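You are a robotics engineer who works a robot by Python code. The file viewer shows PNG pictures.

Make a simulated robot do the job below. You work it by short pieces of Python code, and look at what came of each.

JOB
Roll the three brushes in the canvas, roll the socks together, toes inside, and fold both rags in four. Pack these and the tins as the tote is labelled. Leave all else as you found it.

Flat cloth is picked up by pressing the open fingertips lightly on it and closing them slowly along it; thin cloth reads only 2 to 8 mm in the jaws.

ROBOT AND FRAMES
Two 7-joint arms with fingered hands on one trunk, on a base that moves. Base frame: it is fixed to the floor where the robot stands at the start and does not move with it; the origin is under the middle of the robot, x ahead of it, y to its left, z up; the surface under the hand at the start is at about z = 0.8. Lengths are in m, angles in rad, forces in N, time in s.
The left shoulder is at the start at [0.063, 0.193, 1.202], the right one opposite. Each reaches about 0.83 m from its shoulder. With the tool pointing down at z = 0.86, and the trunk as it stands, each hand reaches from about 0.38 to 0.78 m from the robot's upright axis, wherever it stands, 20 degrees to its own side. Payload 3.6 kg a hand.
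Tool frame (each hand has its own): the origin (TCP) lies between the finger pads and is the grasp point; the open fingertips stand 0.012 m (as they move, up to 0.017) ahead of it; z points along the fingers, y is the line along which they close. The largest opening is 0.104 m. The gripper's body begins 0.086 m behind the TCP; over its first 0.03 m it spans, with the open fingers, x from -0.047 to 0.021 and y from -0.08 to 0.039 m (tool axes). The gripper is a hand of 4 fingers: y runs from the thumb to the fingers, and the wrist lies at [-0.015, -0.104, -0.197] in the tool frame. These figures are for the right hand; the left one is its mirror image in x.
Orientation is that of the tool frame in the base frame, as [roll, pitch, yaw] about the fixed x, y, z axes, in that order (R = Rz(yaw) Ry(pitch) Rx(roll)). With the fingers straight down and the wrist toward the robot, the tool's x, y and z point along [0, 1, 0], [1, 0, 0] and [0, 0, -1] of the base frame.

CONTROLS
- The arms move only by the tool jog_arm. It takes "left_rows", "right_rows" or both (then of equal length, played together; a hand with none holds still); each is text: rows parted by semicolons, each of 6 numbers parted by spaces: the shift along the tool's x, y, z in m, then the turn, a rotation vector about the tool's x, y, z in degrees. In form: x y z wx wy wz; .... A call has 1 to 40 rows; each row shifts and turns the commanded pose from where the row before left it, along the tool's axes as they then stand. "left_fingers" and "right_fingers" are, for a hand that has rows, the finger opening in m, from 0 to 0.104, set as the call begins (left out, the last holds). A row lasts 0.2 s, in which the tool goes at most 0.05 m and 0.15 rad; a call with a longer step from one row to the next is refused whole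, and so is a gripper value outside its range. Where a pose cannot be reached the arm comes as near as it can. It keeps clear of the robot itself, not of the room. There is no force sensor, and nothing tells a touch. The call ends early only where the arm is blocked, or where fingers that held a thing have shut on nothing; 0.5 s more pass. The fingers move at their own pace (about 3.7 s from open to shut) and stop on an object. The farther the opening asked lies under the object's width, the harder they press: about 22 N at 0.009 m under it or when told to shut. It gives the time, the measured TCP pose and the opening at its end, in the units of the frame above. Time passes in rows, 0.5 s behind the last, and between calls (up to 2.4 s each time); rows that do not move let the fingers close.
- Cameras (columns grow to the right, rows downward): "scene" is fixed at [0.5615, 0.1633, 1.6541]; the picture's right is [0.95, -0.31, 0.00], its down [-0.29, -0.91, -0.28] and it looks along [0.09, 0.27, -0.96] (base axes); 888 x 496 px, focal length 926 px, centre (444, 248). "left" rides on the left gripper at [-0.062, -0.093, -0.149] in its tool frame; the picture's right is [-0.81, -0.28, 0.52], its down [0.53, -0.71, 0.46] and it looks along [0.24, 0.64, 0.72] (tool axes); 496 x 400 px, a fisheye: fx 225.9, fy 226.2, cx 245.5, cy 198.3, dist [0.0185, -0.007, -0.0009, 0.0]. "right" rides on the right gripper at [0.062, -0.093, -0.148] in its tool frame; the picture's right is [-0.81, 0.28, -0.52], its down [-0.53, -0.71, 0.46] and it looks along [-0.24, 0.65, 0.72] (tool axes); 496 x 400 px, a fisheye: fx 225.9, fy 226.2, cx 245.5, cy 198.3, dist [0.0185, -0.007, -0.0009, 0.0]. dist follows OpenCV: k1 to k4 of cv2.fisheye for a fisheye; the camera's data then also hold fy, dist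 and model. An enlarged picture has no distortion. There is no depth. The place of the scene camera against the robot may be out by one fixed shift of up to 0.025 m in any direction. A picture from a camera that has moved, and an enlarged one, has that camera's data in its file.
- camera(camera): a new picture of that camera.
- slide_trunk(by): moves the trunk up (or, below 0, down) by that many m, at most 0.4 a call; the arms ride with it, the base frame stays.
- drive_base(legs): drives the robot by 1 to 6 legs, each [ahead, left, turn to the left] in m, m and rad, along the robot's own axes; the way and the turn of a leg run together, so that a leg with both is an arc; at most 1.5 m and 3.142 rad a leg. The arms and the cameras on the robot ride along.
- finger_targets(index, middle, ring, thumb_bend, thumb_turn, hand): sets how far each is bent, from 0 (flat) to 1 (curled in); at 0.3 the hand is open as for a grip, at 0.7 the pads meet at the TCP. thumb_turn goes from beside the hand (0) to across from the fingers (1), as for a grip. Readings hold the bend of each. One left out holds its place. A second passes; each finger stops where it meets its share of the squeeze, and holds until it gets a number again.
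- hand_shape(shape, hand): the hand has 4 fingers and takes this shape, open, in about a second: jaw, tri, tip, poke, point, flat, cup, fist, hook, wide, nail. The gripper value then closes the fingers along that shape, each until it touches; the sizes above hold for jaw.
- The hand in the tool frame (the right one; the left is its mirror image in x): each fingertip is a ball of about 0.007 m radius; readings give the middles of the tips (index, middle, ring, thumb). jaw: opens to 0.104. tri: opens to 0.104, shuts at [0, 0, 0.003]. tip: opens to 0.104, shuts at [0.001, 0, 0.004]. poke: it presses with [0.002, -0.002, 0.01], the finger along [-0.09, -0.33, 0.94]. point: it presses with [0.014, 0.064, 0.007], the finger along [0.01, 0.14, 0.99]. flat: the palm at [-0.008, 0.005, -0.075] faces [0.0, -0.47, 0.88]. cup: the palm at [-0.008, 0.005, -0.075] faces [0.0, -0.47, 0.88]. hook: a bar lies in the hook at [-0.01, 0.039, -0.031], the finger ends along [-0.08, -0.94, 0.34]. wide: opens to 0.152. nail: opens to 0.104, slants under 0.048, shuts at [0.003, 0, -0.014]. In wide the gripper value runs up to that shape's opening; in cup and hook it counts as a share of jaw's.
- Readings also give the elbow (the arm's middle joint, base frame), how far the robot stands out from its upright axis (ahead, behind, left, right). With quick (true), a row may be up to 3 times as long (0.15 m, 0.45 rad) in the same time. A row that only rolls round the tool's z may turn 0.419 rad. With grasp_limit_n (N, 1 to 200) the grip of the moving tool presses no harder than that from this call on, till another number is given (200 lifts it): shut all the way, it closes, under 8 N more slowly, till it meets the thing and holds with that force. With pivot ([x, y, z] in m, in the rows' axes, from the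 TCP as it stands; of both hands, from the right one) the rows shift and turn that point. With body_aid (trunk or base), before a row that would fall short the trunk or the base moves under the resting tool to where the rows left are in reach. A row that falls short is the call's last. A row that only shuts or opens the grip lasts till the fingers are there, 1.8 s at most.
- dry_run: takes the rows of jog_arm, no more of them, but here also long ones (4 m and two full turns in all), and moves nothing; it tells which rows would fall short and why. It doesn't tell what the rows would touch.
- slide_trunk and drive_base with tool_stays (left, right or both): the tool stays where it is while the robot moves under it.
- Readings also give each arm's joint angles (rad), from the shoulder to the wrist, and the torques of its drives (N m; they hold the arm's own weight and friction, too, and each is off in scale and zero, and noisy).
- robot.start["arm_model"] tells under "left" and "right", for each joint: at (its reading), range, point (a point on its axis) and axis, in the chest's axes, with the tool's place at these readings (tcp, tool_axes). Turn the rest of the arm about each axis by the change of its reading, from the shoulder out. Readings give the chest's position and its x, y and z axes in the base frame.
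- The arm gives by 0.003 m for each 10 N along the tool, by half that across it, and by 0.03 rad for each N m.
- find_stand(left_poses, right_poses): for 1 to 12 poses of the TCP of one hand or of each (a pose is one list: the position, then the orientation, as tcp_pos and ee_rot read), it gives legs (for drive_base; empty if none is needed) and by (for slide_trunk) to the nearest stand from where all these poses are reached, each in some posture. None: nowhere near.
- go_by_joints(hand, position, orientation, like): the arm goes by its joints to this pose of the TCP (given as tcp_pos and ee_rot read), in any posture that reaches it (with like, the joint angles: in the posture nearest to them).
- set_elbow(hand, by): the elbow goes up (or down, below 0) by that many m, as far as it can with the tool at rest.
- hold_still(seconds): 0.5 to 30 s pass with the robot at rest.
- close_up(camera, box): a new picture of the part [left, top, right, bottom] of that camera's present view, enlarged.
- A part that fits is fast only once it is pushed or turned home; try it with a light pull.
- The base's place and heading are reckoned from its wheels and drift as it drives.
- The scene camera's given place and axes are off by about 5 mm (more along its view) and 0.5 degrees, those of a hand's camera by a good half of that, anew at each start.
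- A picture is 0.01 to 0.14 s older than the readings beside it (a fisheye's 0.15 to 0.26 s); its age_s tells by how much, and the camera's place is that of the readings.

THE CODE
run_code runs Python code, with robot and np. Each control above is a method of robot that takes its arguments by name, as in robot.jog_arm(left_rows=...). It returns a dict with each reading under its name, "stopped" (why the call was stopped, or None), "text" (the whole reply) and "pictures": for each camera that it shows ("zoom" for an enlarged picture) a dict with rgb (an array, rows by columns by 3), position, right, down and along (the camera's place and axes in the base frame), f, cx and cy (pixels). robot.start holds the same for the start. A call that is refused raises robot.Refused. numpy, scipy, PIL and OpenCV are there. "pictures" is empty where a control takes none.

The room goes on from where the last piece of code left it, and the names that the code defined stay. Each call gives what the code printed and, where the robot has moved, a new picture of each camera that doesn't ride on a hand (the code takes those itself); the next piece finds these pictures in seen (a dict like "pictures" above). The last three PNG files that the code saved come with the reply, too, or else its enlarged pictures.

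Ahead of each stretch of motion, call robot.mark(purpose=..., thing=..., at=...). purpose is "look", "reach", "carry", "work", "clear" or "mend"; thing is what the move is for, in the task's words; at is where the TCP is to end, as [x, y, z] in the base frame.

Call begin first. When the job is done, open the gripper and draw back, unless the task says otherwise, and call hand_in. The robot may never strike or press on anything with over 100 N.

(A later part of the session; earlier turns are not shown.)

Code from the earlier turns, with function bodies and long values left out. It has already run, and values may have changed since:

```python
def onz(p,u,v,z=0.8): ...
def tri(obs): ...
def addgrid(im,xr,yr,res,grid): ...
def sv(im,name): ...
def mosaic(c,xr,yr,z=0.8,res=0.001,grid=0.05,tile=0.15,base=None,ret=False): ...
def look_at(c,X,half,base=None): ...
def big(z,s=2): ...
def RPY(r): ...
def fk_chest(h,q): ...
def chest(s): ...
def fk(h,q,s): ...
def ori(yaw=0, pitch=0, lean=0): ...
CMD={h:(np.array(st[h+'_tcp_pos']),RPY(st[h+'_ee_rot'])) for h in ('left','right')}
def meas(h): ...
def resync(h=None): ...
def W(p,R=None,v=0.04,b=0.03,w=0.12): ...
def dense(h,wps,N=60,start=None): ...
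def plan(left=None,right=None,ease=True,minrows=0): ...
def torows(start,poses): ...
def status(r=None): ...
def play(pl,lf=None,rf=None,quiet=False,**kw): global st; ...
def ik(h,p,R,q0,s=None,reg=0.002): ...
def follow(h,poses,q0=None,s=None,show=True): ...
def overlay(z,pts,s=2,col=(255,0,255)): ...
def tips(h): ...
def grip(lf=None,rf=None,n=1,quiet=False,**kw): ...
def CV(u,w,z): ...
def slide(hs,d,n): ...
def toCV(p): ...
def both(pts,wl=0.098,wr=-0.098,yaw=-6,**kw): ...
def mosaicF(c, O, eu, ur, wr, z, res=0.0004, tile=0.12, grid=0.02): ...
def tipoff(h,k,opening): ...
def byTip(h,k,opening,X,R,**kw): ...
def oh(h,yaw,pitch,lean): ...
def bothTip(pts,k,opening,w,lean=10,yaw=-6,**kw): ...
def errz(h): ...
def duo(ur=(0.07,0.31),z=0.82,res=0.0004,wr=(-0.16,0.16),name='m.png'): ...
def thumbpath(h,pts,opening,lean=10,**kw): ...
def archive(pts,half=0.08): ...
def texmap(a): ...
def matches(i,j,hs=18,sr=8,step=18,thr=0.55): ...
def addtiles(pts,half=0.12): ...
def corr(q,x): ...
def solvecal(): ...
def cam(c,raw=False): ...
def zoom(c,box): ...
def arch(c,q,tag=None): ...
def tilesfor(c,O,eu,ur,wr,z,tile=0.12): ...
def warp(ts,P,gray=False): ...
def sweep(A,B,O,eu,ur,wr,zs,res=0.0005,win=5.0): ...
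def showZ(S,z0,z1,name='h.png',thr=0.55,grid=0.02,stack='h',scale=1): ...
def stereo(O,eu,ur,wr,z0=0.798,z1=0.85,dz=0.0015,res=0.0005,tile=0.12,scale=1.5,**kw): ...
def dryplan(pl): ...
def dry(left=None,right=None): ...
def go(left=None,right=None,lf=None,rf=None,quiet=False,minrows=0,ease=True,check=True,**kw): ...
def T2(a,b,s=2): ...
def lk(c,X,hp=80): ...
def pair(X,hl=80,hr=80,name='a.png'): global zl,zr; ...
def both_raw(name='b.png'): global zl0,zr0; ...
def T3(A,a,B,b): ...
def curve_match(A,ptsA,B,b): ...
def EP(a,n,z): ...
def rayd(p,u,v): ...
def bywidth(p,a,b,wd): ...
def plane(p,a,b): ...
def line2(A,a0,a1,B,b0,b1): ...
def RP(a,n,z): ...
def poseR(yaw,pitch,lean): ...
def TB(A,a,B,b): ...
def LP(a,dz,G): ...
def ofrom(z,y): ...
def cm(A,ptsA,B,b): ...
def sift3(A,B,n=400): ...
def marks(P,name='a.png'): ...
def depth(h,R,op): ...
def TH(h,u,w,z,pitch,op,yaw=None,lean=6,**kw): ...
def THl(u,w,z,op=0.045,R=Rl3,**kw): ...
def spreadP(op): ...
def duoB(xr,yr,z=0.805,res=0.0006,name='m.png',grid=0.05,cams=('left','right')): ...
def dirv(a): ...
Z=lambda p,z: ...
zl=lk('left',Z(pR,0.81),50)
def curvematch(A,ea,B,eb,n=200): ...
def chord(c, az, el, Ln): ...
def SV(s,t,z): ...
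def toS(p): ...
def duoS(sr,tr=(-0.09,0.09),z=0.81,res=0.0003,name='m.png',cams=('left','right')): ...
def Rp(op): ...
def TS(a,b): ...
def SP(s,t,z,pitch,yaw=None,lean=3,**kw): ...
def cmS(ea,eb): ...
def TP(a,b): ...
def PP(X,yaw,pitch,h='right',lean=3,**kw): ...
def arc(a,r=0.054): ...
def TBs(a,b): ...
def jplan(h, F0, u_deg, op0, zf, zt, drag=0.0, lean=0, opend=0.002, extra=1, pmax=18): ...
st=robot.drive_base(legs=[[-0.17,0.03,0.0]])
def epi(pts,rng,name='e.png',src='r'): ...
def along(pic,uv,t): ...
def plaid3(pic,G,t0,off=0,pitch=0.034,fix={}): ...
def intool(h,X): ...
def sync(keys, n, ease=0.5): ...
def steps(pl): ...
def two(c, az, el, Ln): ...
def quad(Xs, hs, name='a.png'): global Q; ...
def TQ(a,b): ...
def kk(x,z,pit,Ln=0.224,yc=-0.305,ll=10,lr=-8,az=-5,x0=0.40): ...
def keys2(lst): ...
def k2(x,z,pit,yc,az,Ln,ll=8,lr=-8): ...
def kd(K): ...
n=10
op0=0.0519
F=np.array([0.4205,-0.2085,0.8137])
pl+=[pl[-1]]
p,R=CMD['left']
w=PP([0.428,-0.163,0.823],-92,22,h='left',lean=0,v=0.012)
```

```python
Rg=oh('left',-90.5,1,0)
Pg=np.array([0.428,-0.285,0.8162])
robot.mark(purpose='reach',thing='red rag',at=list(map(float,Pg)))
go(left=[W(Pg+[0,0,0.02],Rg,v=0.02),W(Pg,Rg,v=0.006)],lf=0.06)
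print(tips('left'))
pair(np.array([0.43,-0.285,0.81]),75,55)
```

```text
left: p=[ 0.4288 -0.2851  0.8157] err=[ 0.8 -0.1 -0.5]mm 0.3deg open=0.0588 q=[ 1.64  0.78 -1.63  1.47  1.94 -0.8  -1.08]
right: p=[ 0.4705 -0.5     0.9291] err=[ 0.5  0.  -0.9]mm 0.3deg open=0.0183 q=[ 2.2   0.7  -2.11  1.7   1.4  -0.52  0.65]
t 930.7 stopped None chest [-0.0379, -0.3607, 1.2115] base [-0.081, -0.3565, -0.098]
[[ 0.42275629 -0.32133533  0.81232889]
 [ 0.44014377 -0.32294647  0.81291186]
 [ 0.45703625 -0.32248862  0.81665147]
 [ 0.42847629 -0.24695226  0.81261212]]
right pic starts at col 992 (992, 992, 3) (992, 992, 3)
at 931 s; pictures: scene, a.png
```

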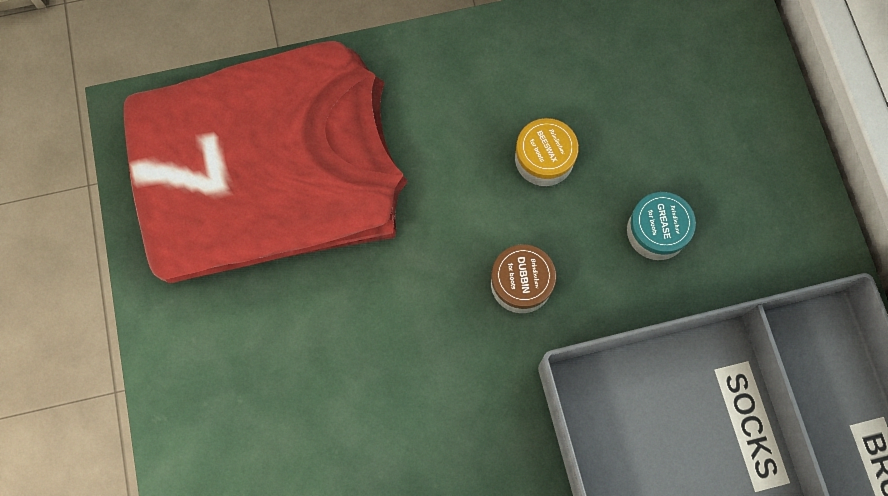

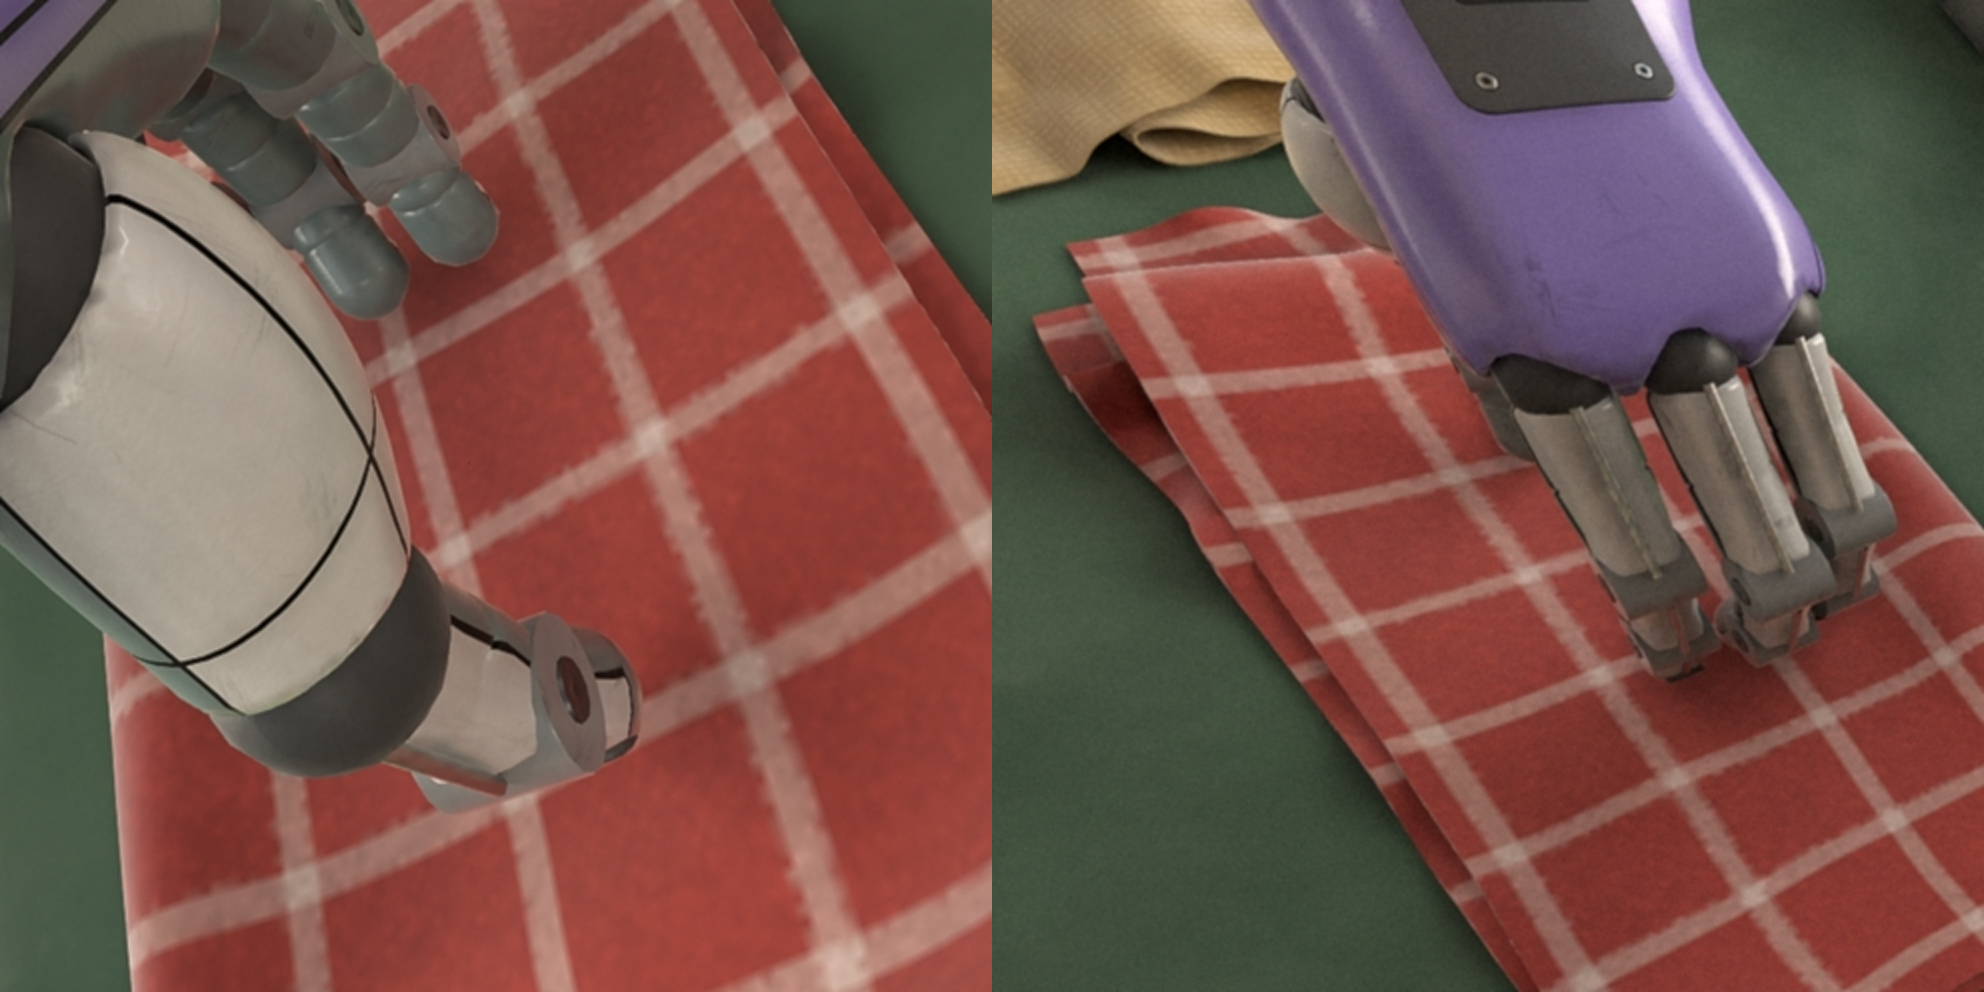

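```python
Pg=np.array([0.428,-0.285,0.8140])
go(left=[W(Pg,Rg,v=0.002)])
print(tips('left'))
```

```text
left: p=[ 0.4289 -0.2852  0.8139] err=[ 0.9 -0.2 -0.1]mm 0.3deg open=0.059 q=[ 1.63  0.78 -1.62  1.46  1.94 -0.8  -1.08]
right: p=[ 0.4704 -0.5     0.9292] err=[ 0.4  0.  -0.8]mm 0.3deg open=0.0183 q=[ 2.2   0.7  -2.11  1.7   1.4  -0.52  0.65]
t 931.4 stopped None chest [-0.038, -0.3607, 1.2115] base [-0.081, -0.3565, -0.098]
[[ 0.42285629 -0.32143533  0.81052889]
 [ 0.44024377 -0.32304647  0.81111186]
 [ 0.45713625 -0.32258862  0.81485147]
 [ 0.42857629 -0.24705226  0.81081212]]
at 931 s; pictures: scene
```

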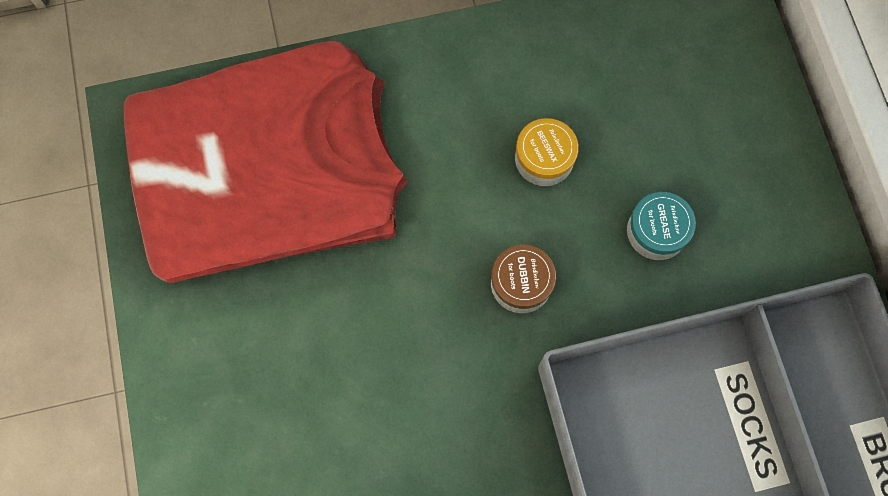

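```python
Pg=np.array([0.428,-0.285,0.8132])
robot.mark(purpose='work',thing='red rag',at=list(map(float,Pg)))
play({'left':[(Pg,Rg)]*13},lf=0.0,grasp_limit_n=15)
print(tips('left'))
pair(np.array([0.43,-0.285,0.815]),90,60)
```

```text
left: p=[ 0.4287 -0.2851  0.814 ] err=[ 0.7 -0.1  0.8]mm 0.2deg open=0.0 q=[ 1.63  0.78 -1.63  1.47  1.94 -0.8  -1.08]
right: p=[ 0.4703 -0.5     0.9293] err=[ 0.3  0.  -0.7]mm 0.3deg open=0.0183 q=[ 2.2   0.7  -2.11  1.7   1.4  -0.52  0.65]
t 936.9 stopped None chest [-0.0382, -0.3607, 1.2115] base [-0.081, -0.3565, -0.098]
[[ 0.42629135 -0.28784967  0.81044364]
 [ 0.44061296 -0.28495595  0.81013081]
 [ 0.45480491 -0.28469212  0.81356723]
 [ 0.43108418 -0.27457962  0.81051042]]
right pic starts at col 992 (992, 992, 3) (992, 992, 3)
at 937 s; pictures: scene, a.png
```

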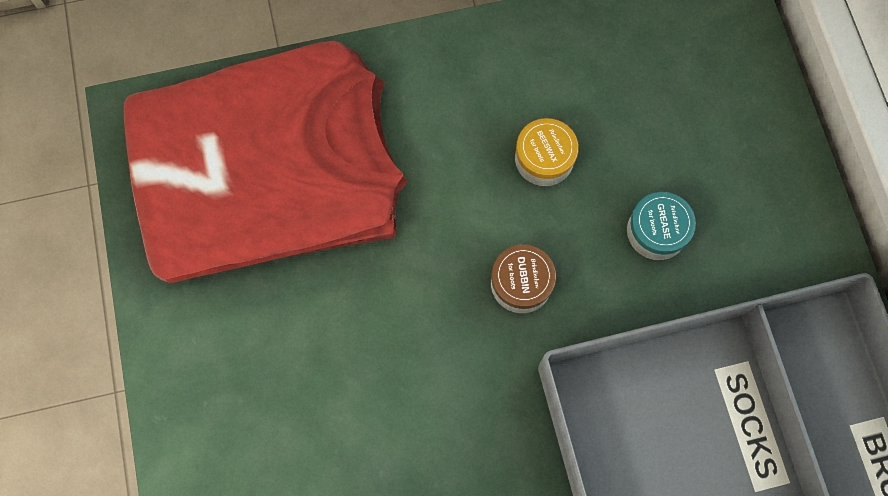

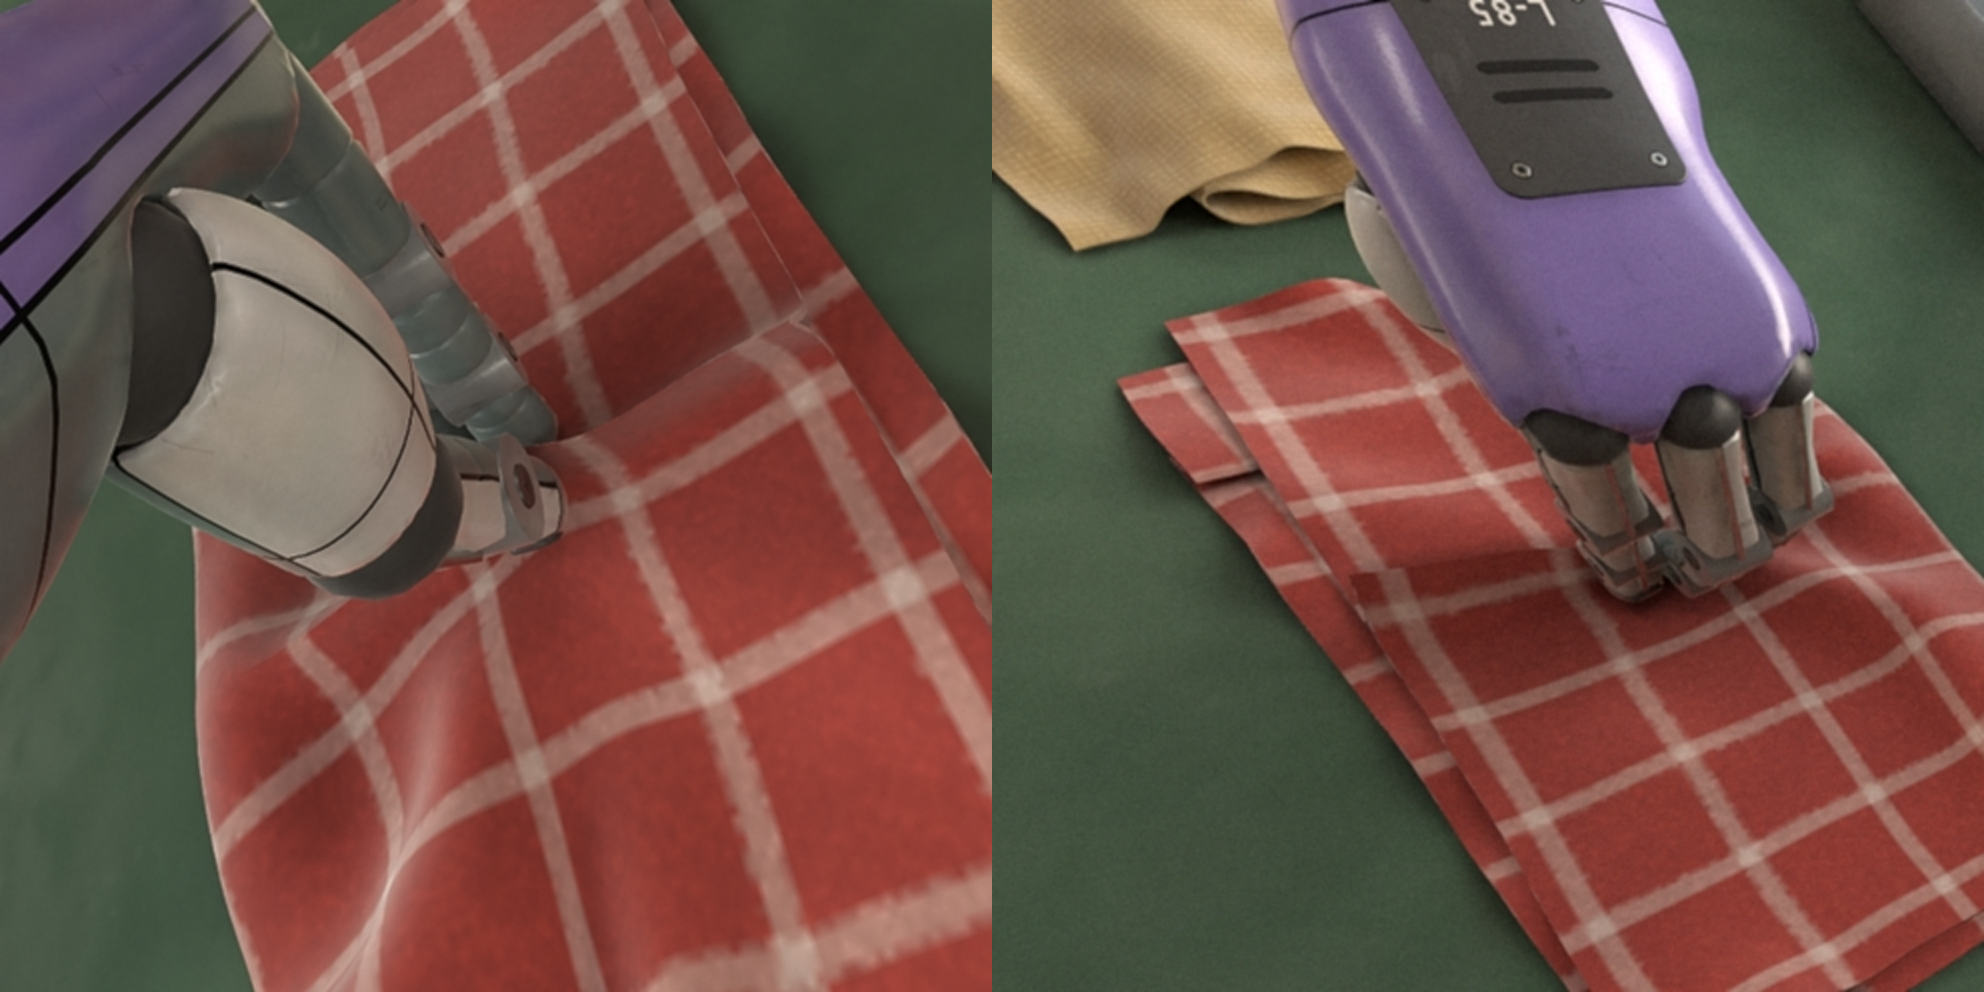

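```python
duoB((0.32,0.56),(-0.47,-0.11),0.805,0.0004,grid=0.02)
print(st['left_bend'],st['left_fingertips'])
```

```text
[0.7, 0.72, 0.72, 0.7, 1.0] [[-0.0024, 0.0027, 0.0036], [0.0119, -0.0003, 0.0039], [0.0261, -0.0006, 0.0005], [0.0023, -0.0106, 0.0033]]
at 937 s; pictures: m.png
```

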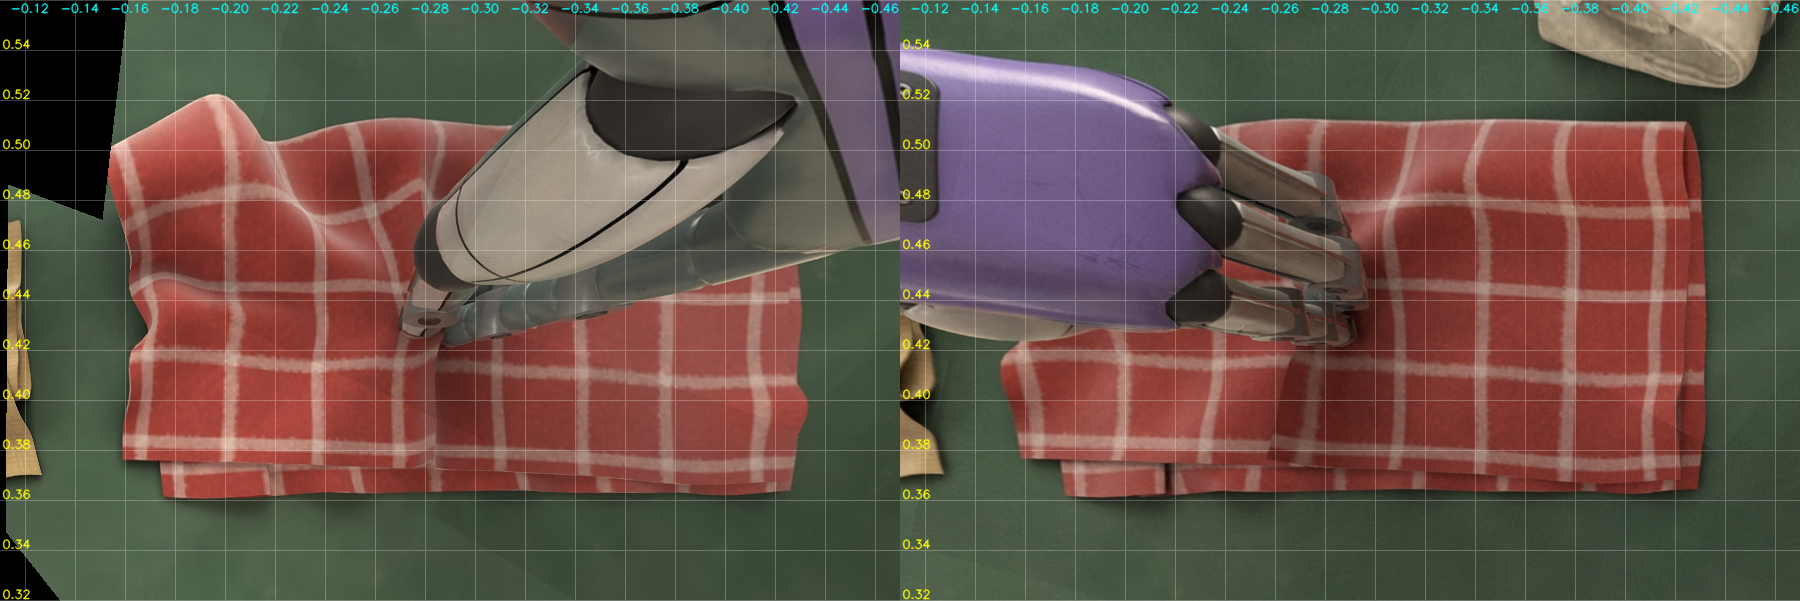

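```python
robot.mark(purpose='mend',thing='red rag',at=[0.428,-0.28,0.815])
try: play({'left':[(Pg+[0,0.003*min(i,3),0.0005],Rg) for i in range(1,5)]},lf=0.045,quiet=True)
except Exception as e: print(e)
wl=[W(Pg+[0,0.012,0.03],Rg,v=0.015),W([0.47,-0.12,0.90],oh('left',-90,25,0))]
wr=[W([0.485,-0.33,0.90],oh('right',10,8,15))]
print(dry(wl,wr))
robot.mark(purpose='reach',thing='red rag',at=[0.485,-0.33,0.90])
go(left=wl[:1],quiet=True)
go(left=wl[1:],right=wr,lf=0.04,rf=0.03)
duoB((0.32,0.56),(-0.47,-0.11),0.805,0.0004,grid=0.02)
pair(np.array([0.46,-0.20,0.81]),60,65)
```

```text
True
left: p=[ 0.4711 -0.1206  0.9001] err=[ 1.1 -0.6  0.1]mm 0.1deg open=0.0401 q=[ 1.52  0.94 -1.29  0.93  2.53 -1.4  -1.78]
right: p=[ 0.4855 -0.33    0.8989] err=[ 0.5  0.  -1.1]mm 0.2deg open=0.0304 q=[ 1.91  0.35 -1.86  1.65  0.63 -0.78  1.58]
t 941.5 stopped None chest [-0.0377, -0.3607, 1.2108] base [-0.081, -0.3565, -0.098]
right pic starts at col 992 (992, 992, 3) (992, 992, 3)
at 942 s; pictures: scene, m.png, a.png
```

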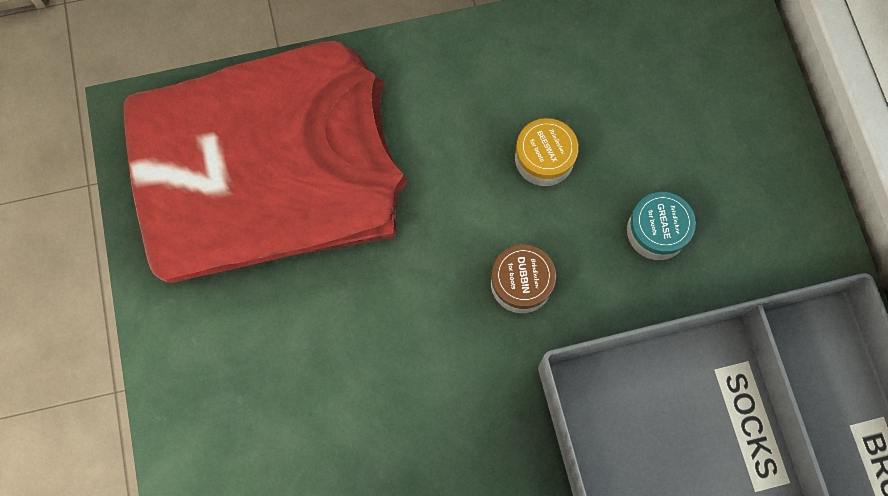

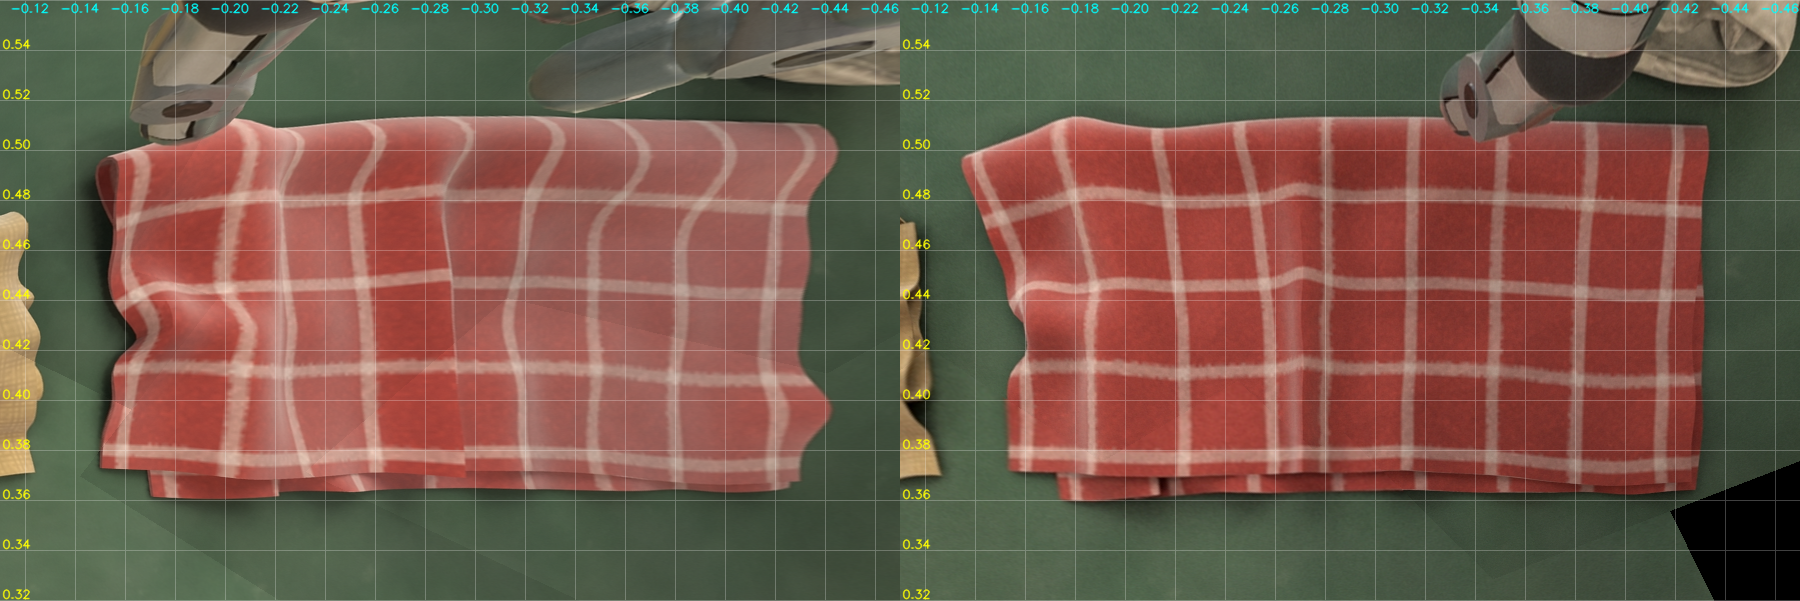

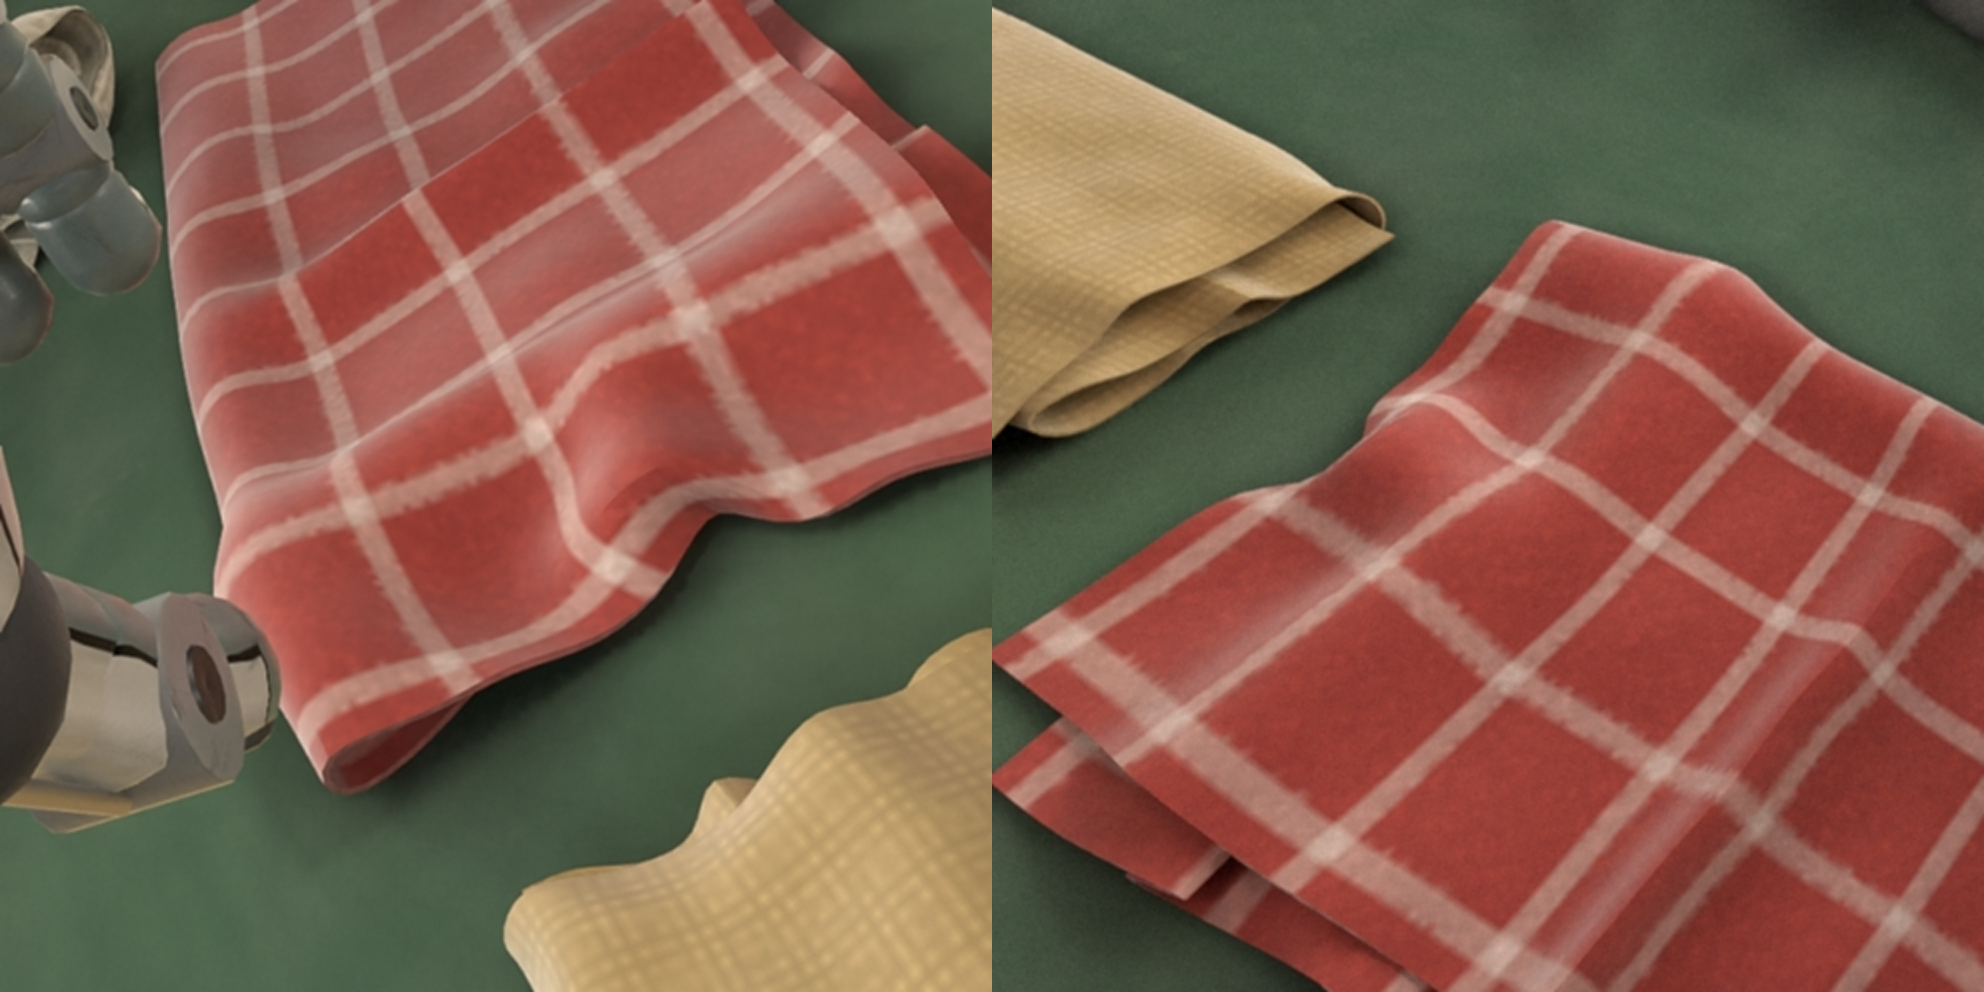

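```python
for nm,a,b in [('c03',(455,665),(1512,302)),('c02',(612,570),(1420,402)),('c01',(790,480),(1270,505)),('c13',(355,503),(1638,342)),('c12',(540,432),(1527,462)),('c11',(692,315),(1378,565)),('c23',(342,458),(1753,422)),('c33',(320,365),(1868,497)),('tube end',(325,765),(1555,222)),('t1',(222,580),(1712,265)),('t3',(200,420),(1925,402))]:
    print(nm,TBs(a,b))
for uv in [(350,795),(400,770),(440,735),(560,665)]:
    print(uv,[onz(zl,uv[0]/2,uv[1]/2,z).round(4).tolist() for z in (0.803,0.808,0.813)])
```

```text
c03 (array([ 0.4695, -0.1552,  0.8116]), array([0.0005, 0.0005]))
c02 (array([ 0.4421, -0.1614,  0.8075]), array([0.0001, 0.0001]))
c01 (array([ 0.4121, -0.1617,  0.8066]), array([0.0005, 0.0005]))
c13 (array([ 0.475 , -0.1888,  0.8197]), array([0.0003, 0.0003]))
c12 (array([ 0.4428, -0.1917,  0.8115]), array([0.0003, 0.0003]))
c11 (array([ 0.4116, -0.1929,  0.8165]), array([0.0001, 0.0001]))
c23 (array([ 0.4799, -0.2175,  0.8067]), array([0.0007, 0.0007]))
c33 (array([ 0.4808, -0.2512,  0.804 ]), array([0.0007, 0.0007]))
tube end (array([ 0.4912, -0.1449,  0.816 ]), array([0.0001, 0.0001]))
t1 (array([ 0.5009, -0.185 ,  0.8222]), array([0.0003, 0.0003]))
t3 (array([ 0.5072, -0.2468,  0.8103]), array([0.0007, 0.0007]))
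(350, 795) [[0.4942, -0.1498, 0.803], [0.4919, -0.1452, 0.808], [0.4897, -0.1407, 0.813]]
(400, 770) [[0.4851, -0.1497, 0.803], [0.4831, -0.1452, 0.808], [0.4811, -0.1407, 0.813]]
(440, 735) [[0.4773, -0.1523, 0.803], [0.4755, -0.1477, 0.808], [0.4737, -0.1431, 0.813]]
(560, 665) [[0.4559, -0.1538, 0.803], [0.4546, -0.1492, 0.808], [0.4534, -0.1445, 0.813]]
at 942 s; pictures: none, as the robot has not moved
```

```python
Rg=oh('left',-90,0.5,0)
Pg=np.array([0.413,-0.188,0.8128])
robot.mark(purpose='reach',thing='red rag',at=list(map(float,Pg)))
go(left=[W(Pg+[0.005,0.003,0.03],Rg),W(Pg,Rg,v=0.01)],right=[W([0.40,-0.44,0.92],oh('right',10,5,15))],lf=0.062)
print(tips('left'))
pair(np.array([0.41,-0.19,0.81]),75,45)
```

```text
left: p=[ 0.4141 -0.1883  0.8134] err=[ 1.1 -0.3  0.6]mm 0.2deg open=0.0598 q=[ 1.53  0.99 -1.5   1.5   1.99 -0.91 -1.26]
right: p=[ 0.4004 -0.4404  0.9195] err=[ 0.4 -0.4 -0.5]mm 0.4deg open=0.0304 q=[ 1.96  0.78 -1.9   2.1   0.62 -0.82  1.55]
t 943.6 stopped None chest [-0.0381, -0.3607, 1.2116] base [-0.081, -0.3565, -0.098]
[[ 0.40818352 -0.22595746  0.80928654]
 [ 0.42588203 -0.22591465  0.8100219 ]
 [ 0.44307684 -0.22743675  0.81417301]
 [ 0.41392889 -0.14933423  0.80998687]]
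right pic starts at col 992 (992, 992, 3) (992, 992, 3)
at 944 s; pictures: scene, a.png
```

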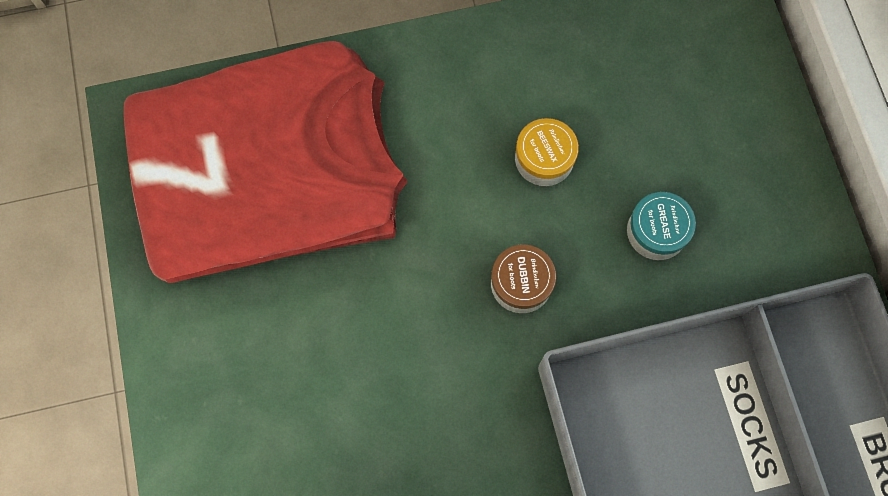

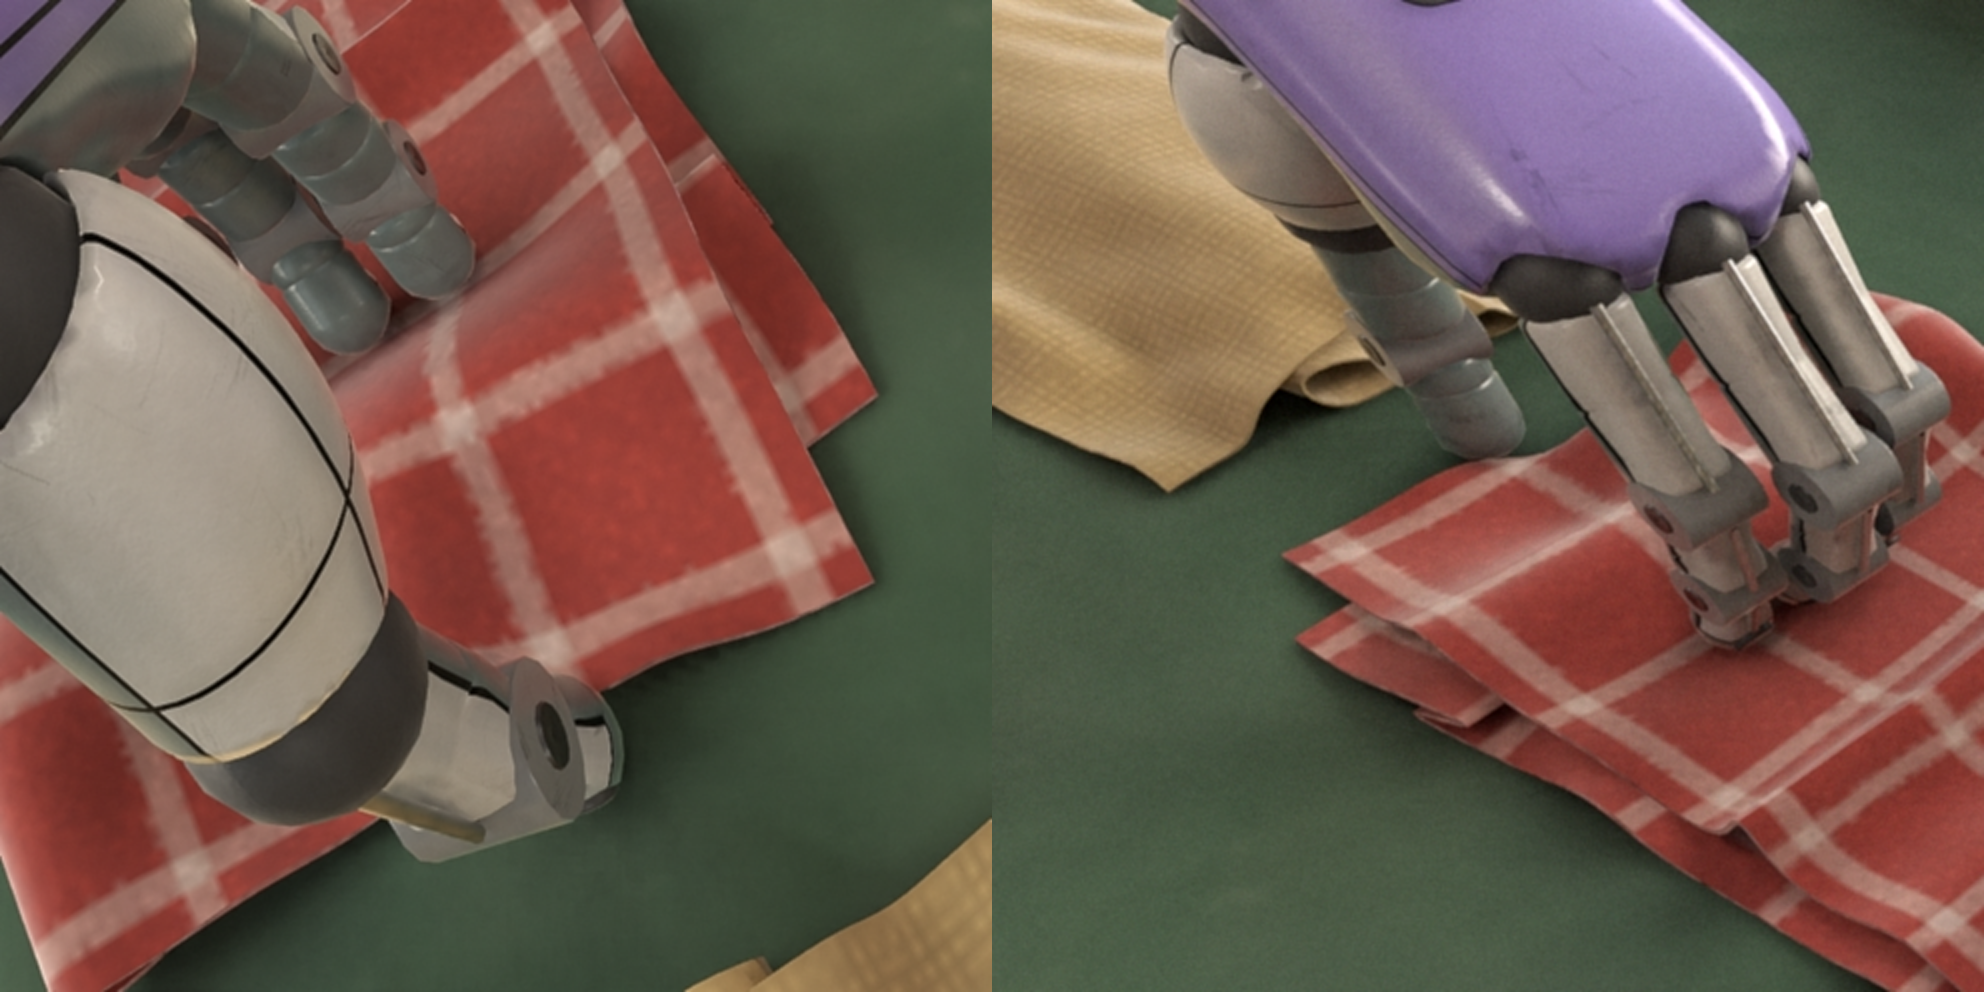

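```python
Pg=np.array([0.413,-0.188,0.8122])
robot.mark(purpose='work',thing='red rag',at=list(map(float,Pg)))
play({'left':[(Pg,Rg)]*13},lf=0.0,grasp_limit_n=15)
print(tips('left'))
pair(np.array([0.41,-0.19,0.815]),75,45)
```

```text
left: p=[ 0.4133 -0.1883  0.8148] err=[ 0.3 -0.3  2.6]mm 0.2deg open=0.0 q=[ 1.53  0.99 -1.5   1.5   1.99 -0.91 -1.26]
right: p=[ 0.4003 -0.4403  0.9198] err=[ 0.3 -0.3 -0.2]mm 0.4deg open=0.0304 q=[ 1.97  0.78 -1.9   2.1   0.62 -0.82  1.55]
t 949.2 stopped None chest [-0.0385, -0.3609, 1.2116] base [-0.081, -0.3565, -0.098]
[[ 0.41150546 -0.19103122  0.81061789]
 [ 0.42380542 -0.19099937  0.81171787]
 [ 0.44160035 -0.18844471  0.81460132]
 [ 0.41347586 -0.17622758  0.81052032]]
right pic starts at col 992 (992, 992, 3) (992, 992, 3)
at 949 s; pictures: scene, a.png
```

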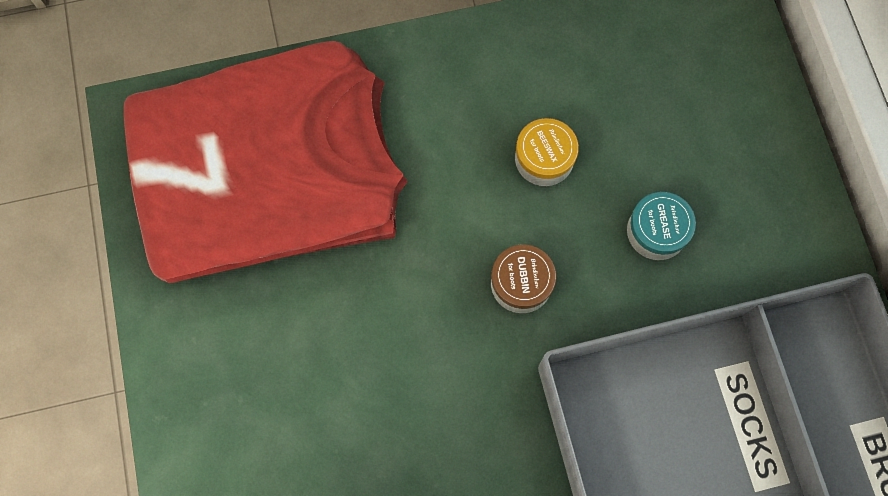

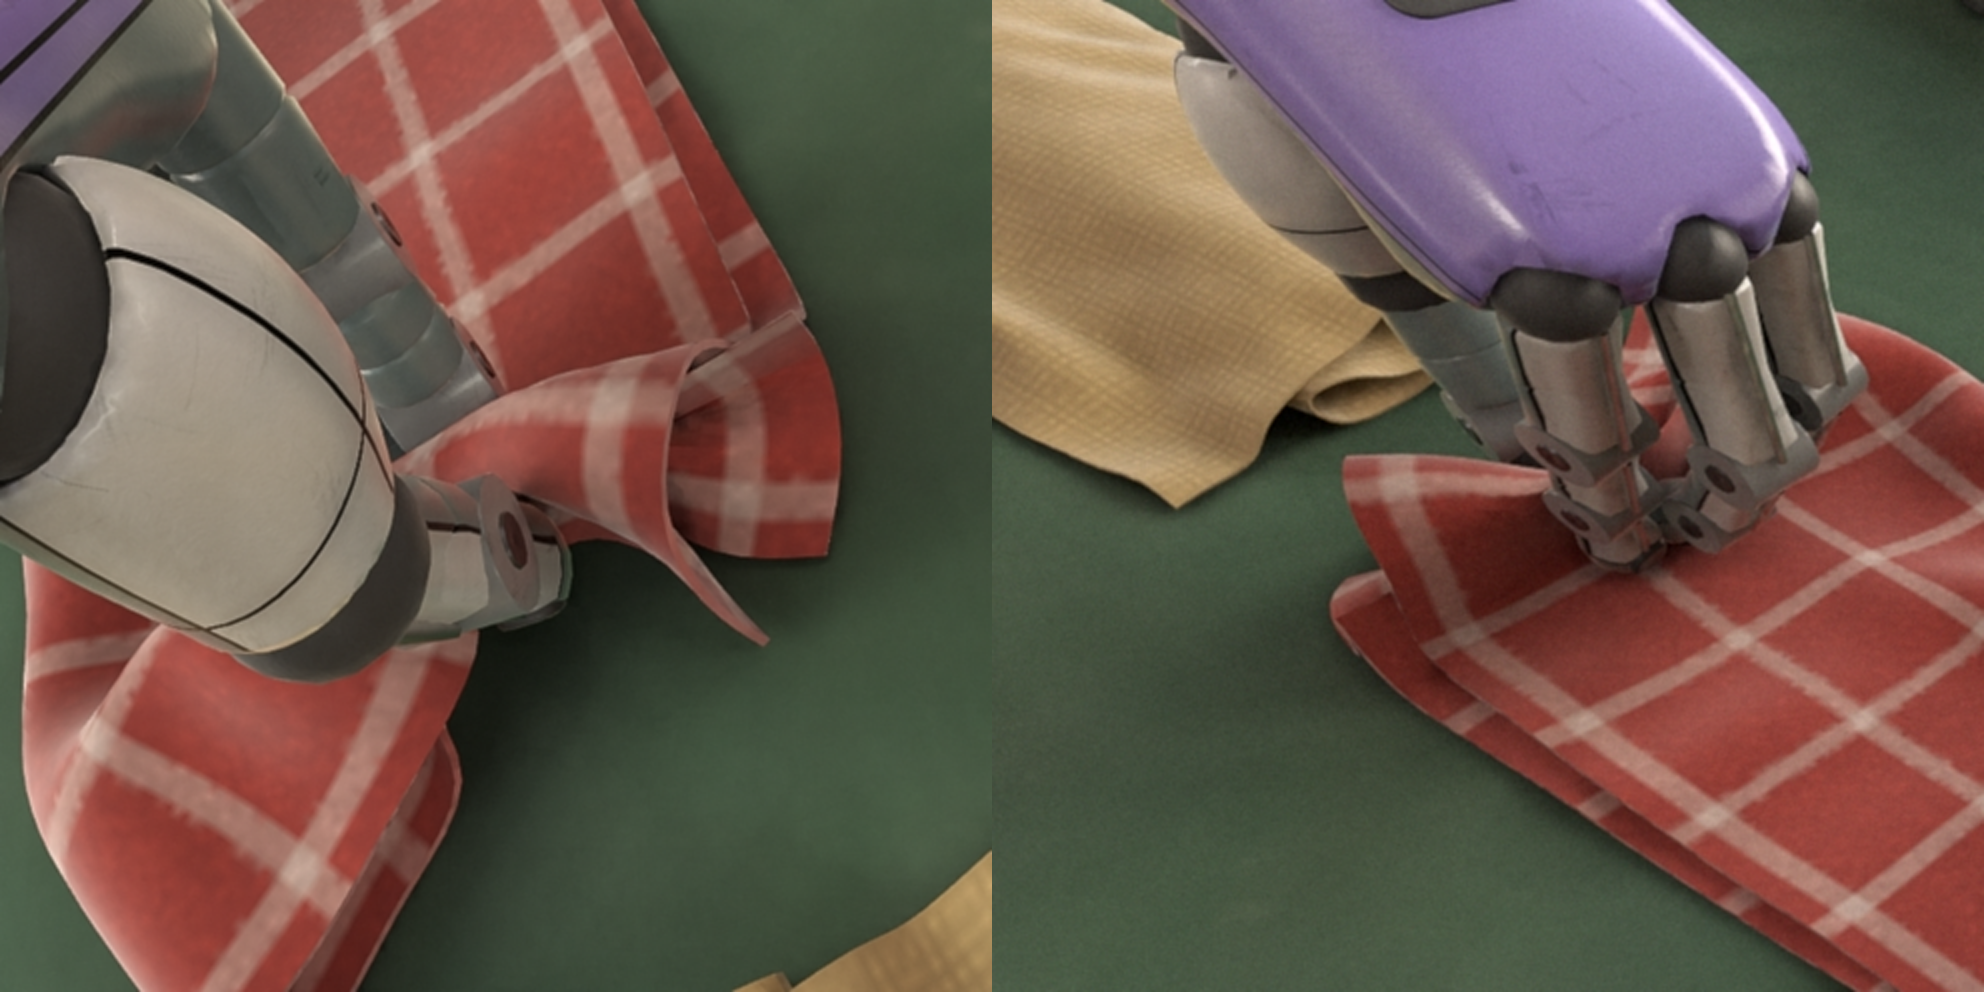

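```python
status()
```

```text
left: p=[ 0.4133 -0.1883  0.8148] err=[ 0.3 -0.3  2.6]mm 0.2deg open=0.0 q=[ 1.53  0.99 -1.5   1.5   1.99 -0.91 -1.26]
right: p=[ 0.4003 -0.4403  0.9198] err=[ 0.3 -0.3 -0.2]mm 0.4deg open=0.0304 q=[ 1.97  0.78 -1.9   2.1   0.62 -0.82  1.55]
t 949.2 stopped None chest [-0.0385, -0.3609, 1.2116] base [-0.081, -0.3565, -0.098]
at 949 s; pictures: none, as the robot has not moved
```

```python
robot.mark(purpose='work',thing='red rag, second fold',at=[0.413,-0.192,0.855])
try:
    go(left=[W([0.413,-0.192,0.855],oh('left',-90,-3,0),v=0.012)])
except Exception as e: print(e)
pair([0.43,-0.18,0.83],90,70)
both_raw()
```

```text
left: p=[ 0.4143 -0.1923  0.855 ] err=[ 1.3 -0.3  0. ]mm 0.2deg open=0.0 q=[ 1.66  1.02 -1.55  1.6   1.92 -0.96 -1.1 ]
right: p=[ 0.4007 -0.4401  0.9196] err=[ 0.7 -0.1 -0.4]mm 0.3deg open=0.0304 q=[ 1.97  0.78 -1.9   2.1   0.62 -0.82  1.55]
t 950.7 stopped None chest [-0.0379, -0.3607, 1.2115] base [-0.081, -0.3565, -0.098]
right pic starts at col 992 (992, 992, 3) (992, 992, 3)
at 951 s; pictures: scene, a.png, b.png
```

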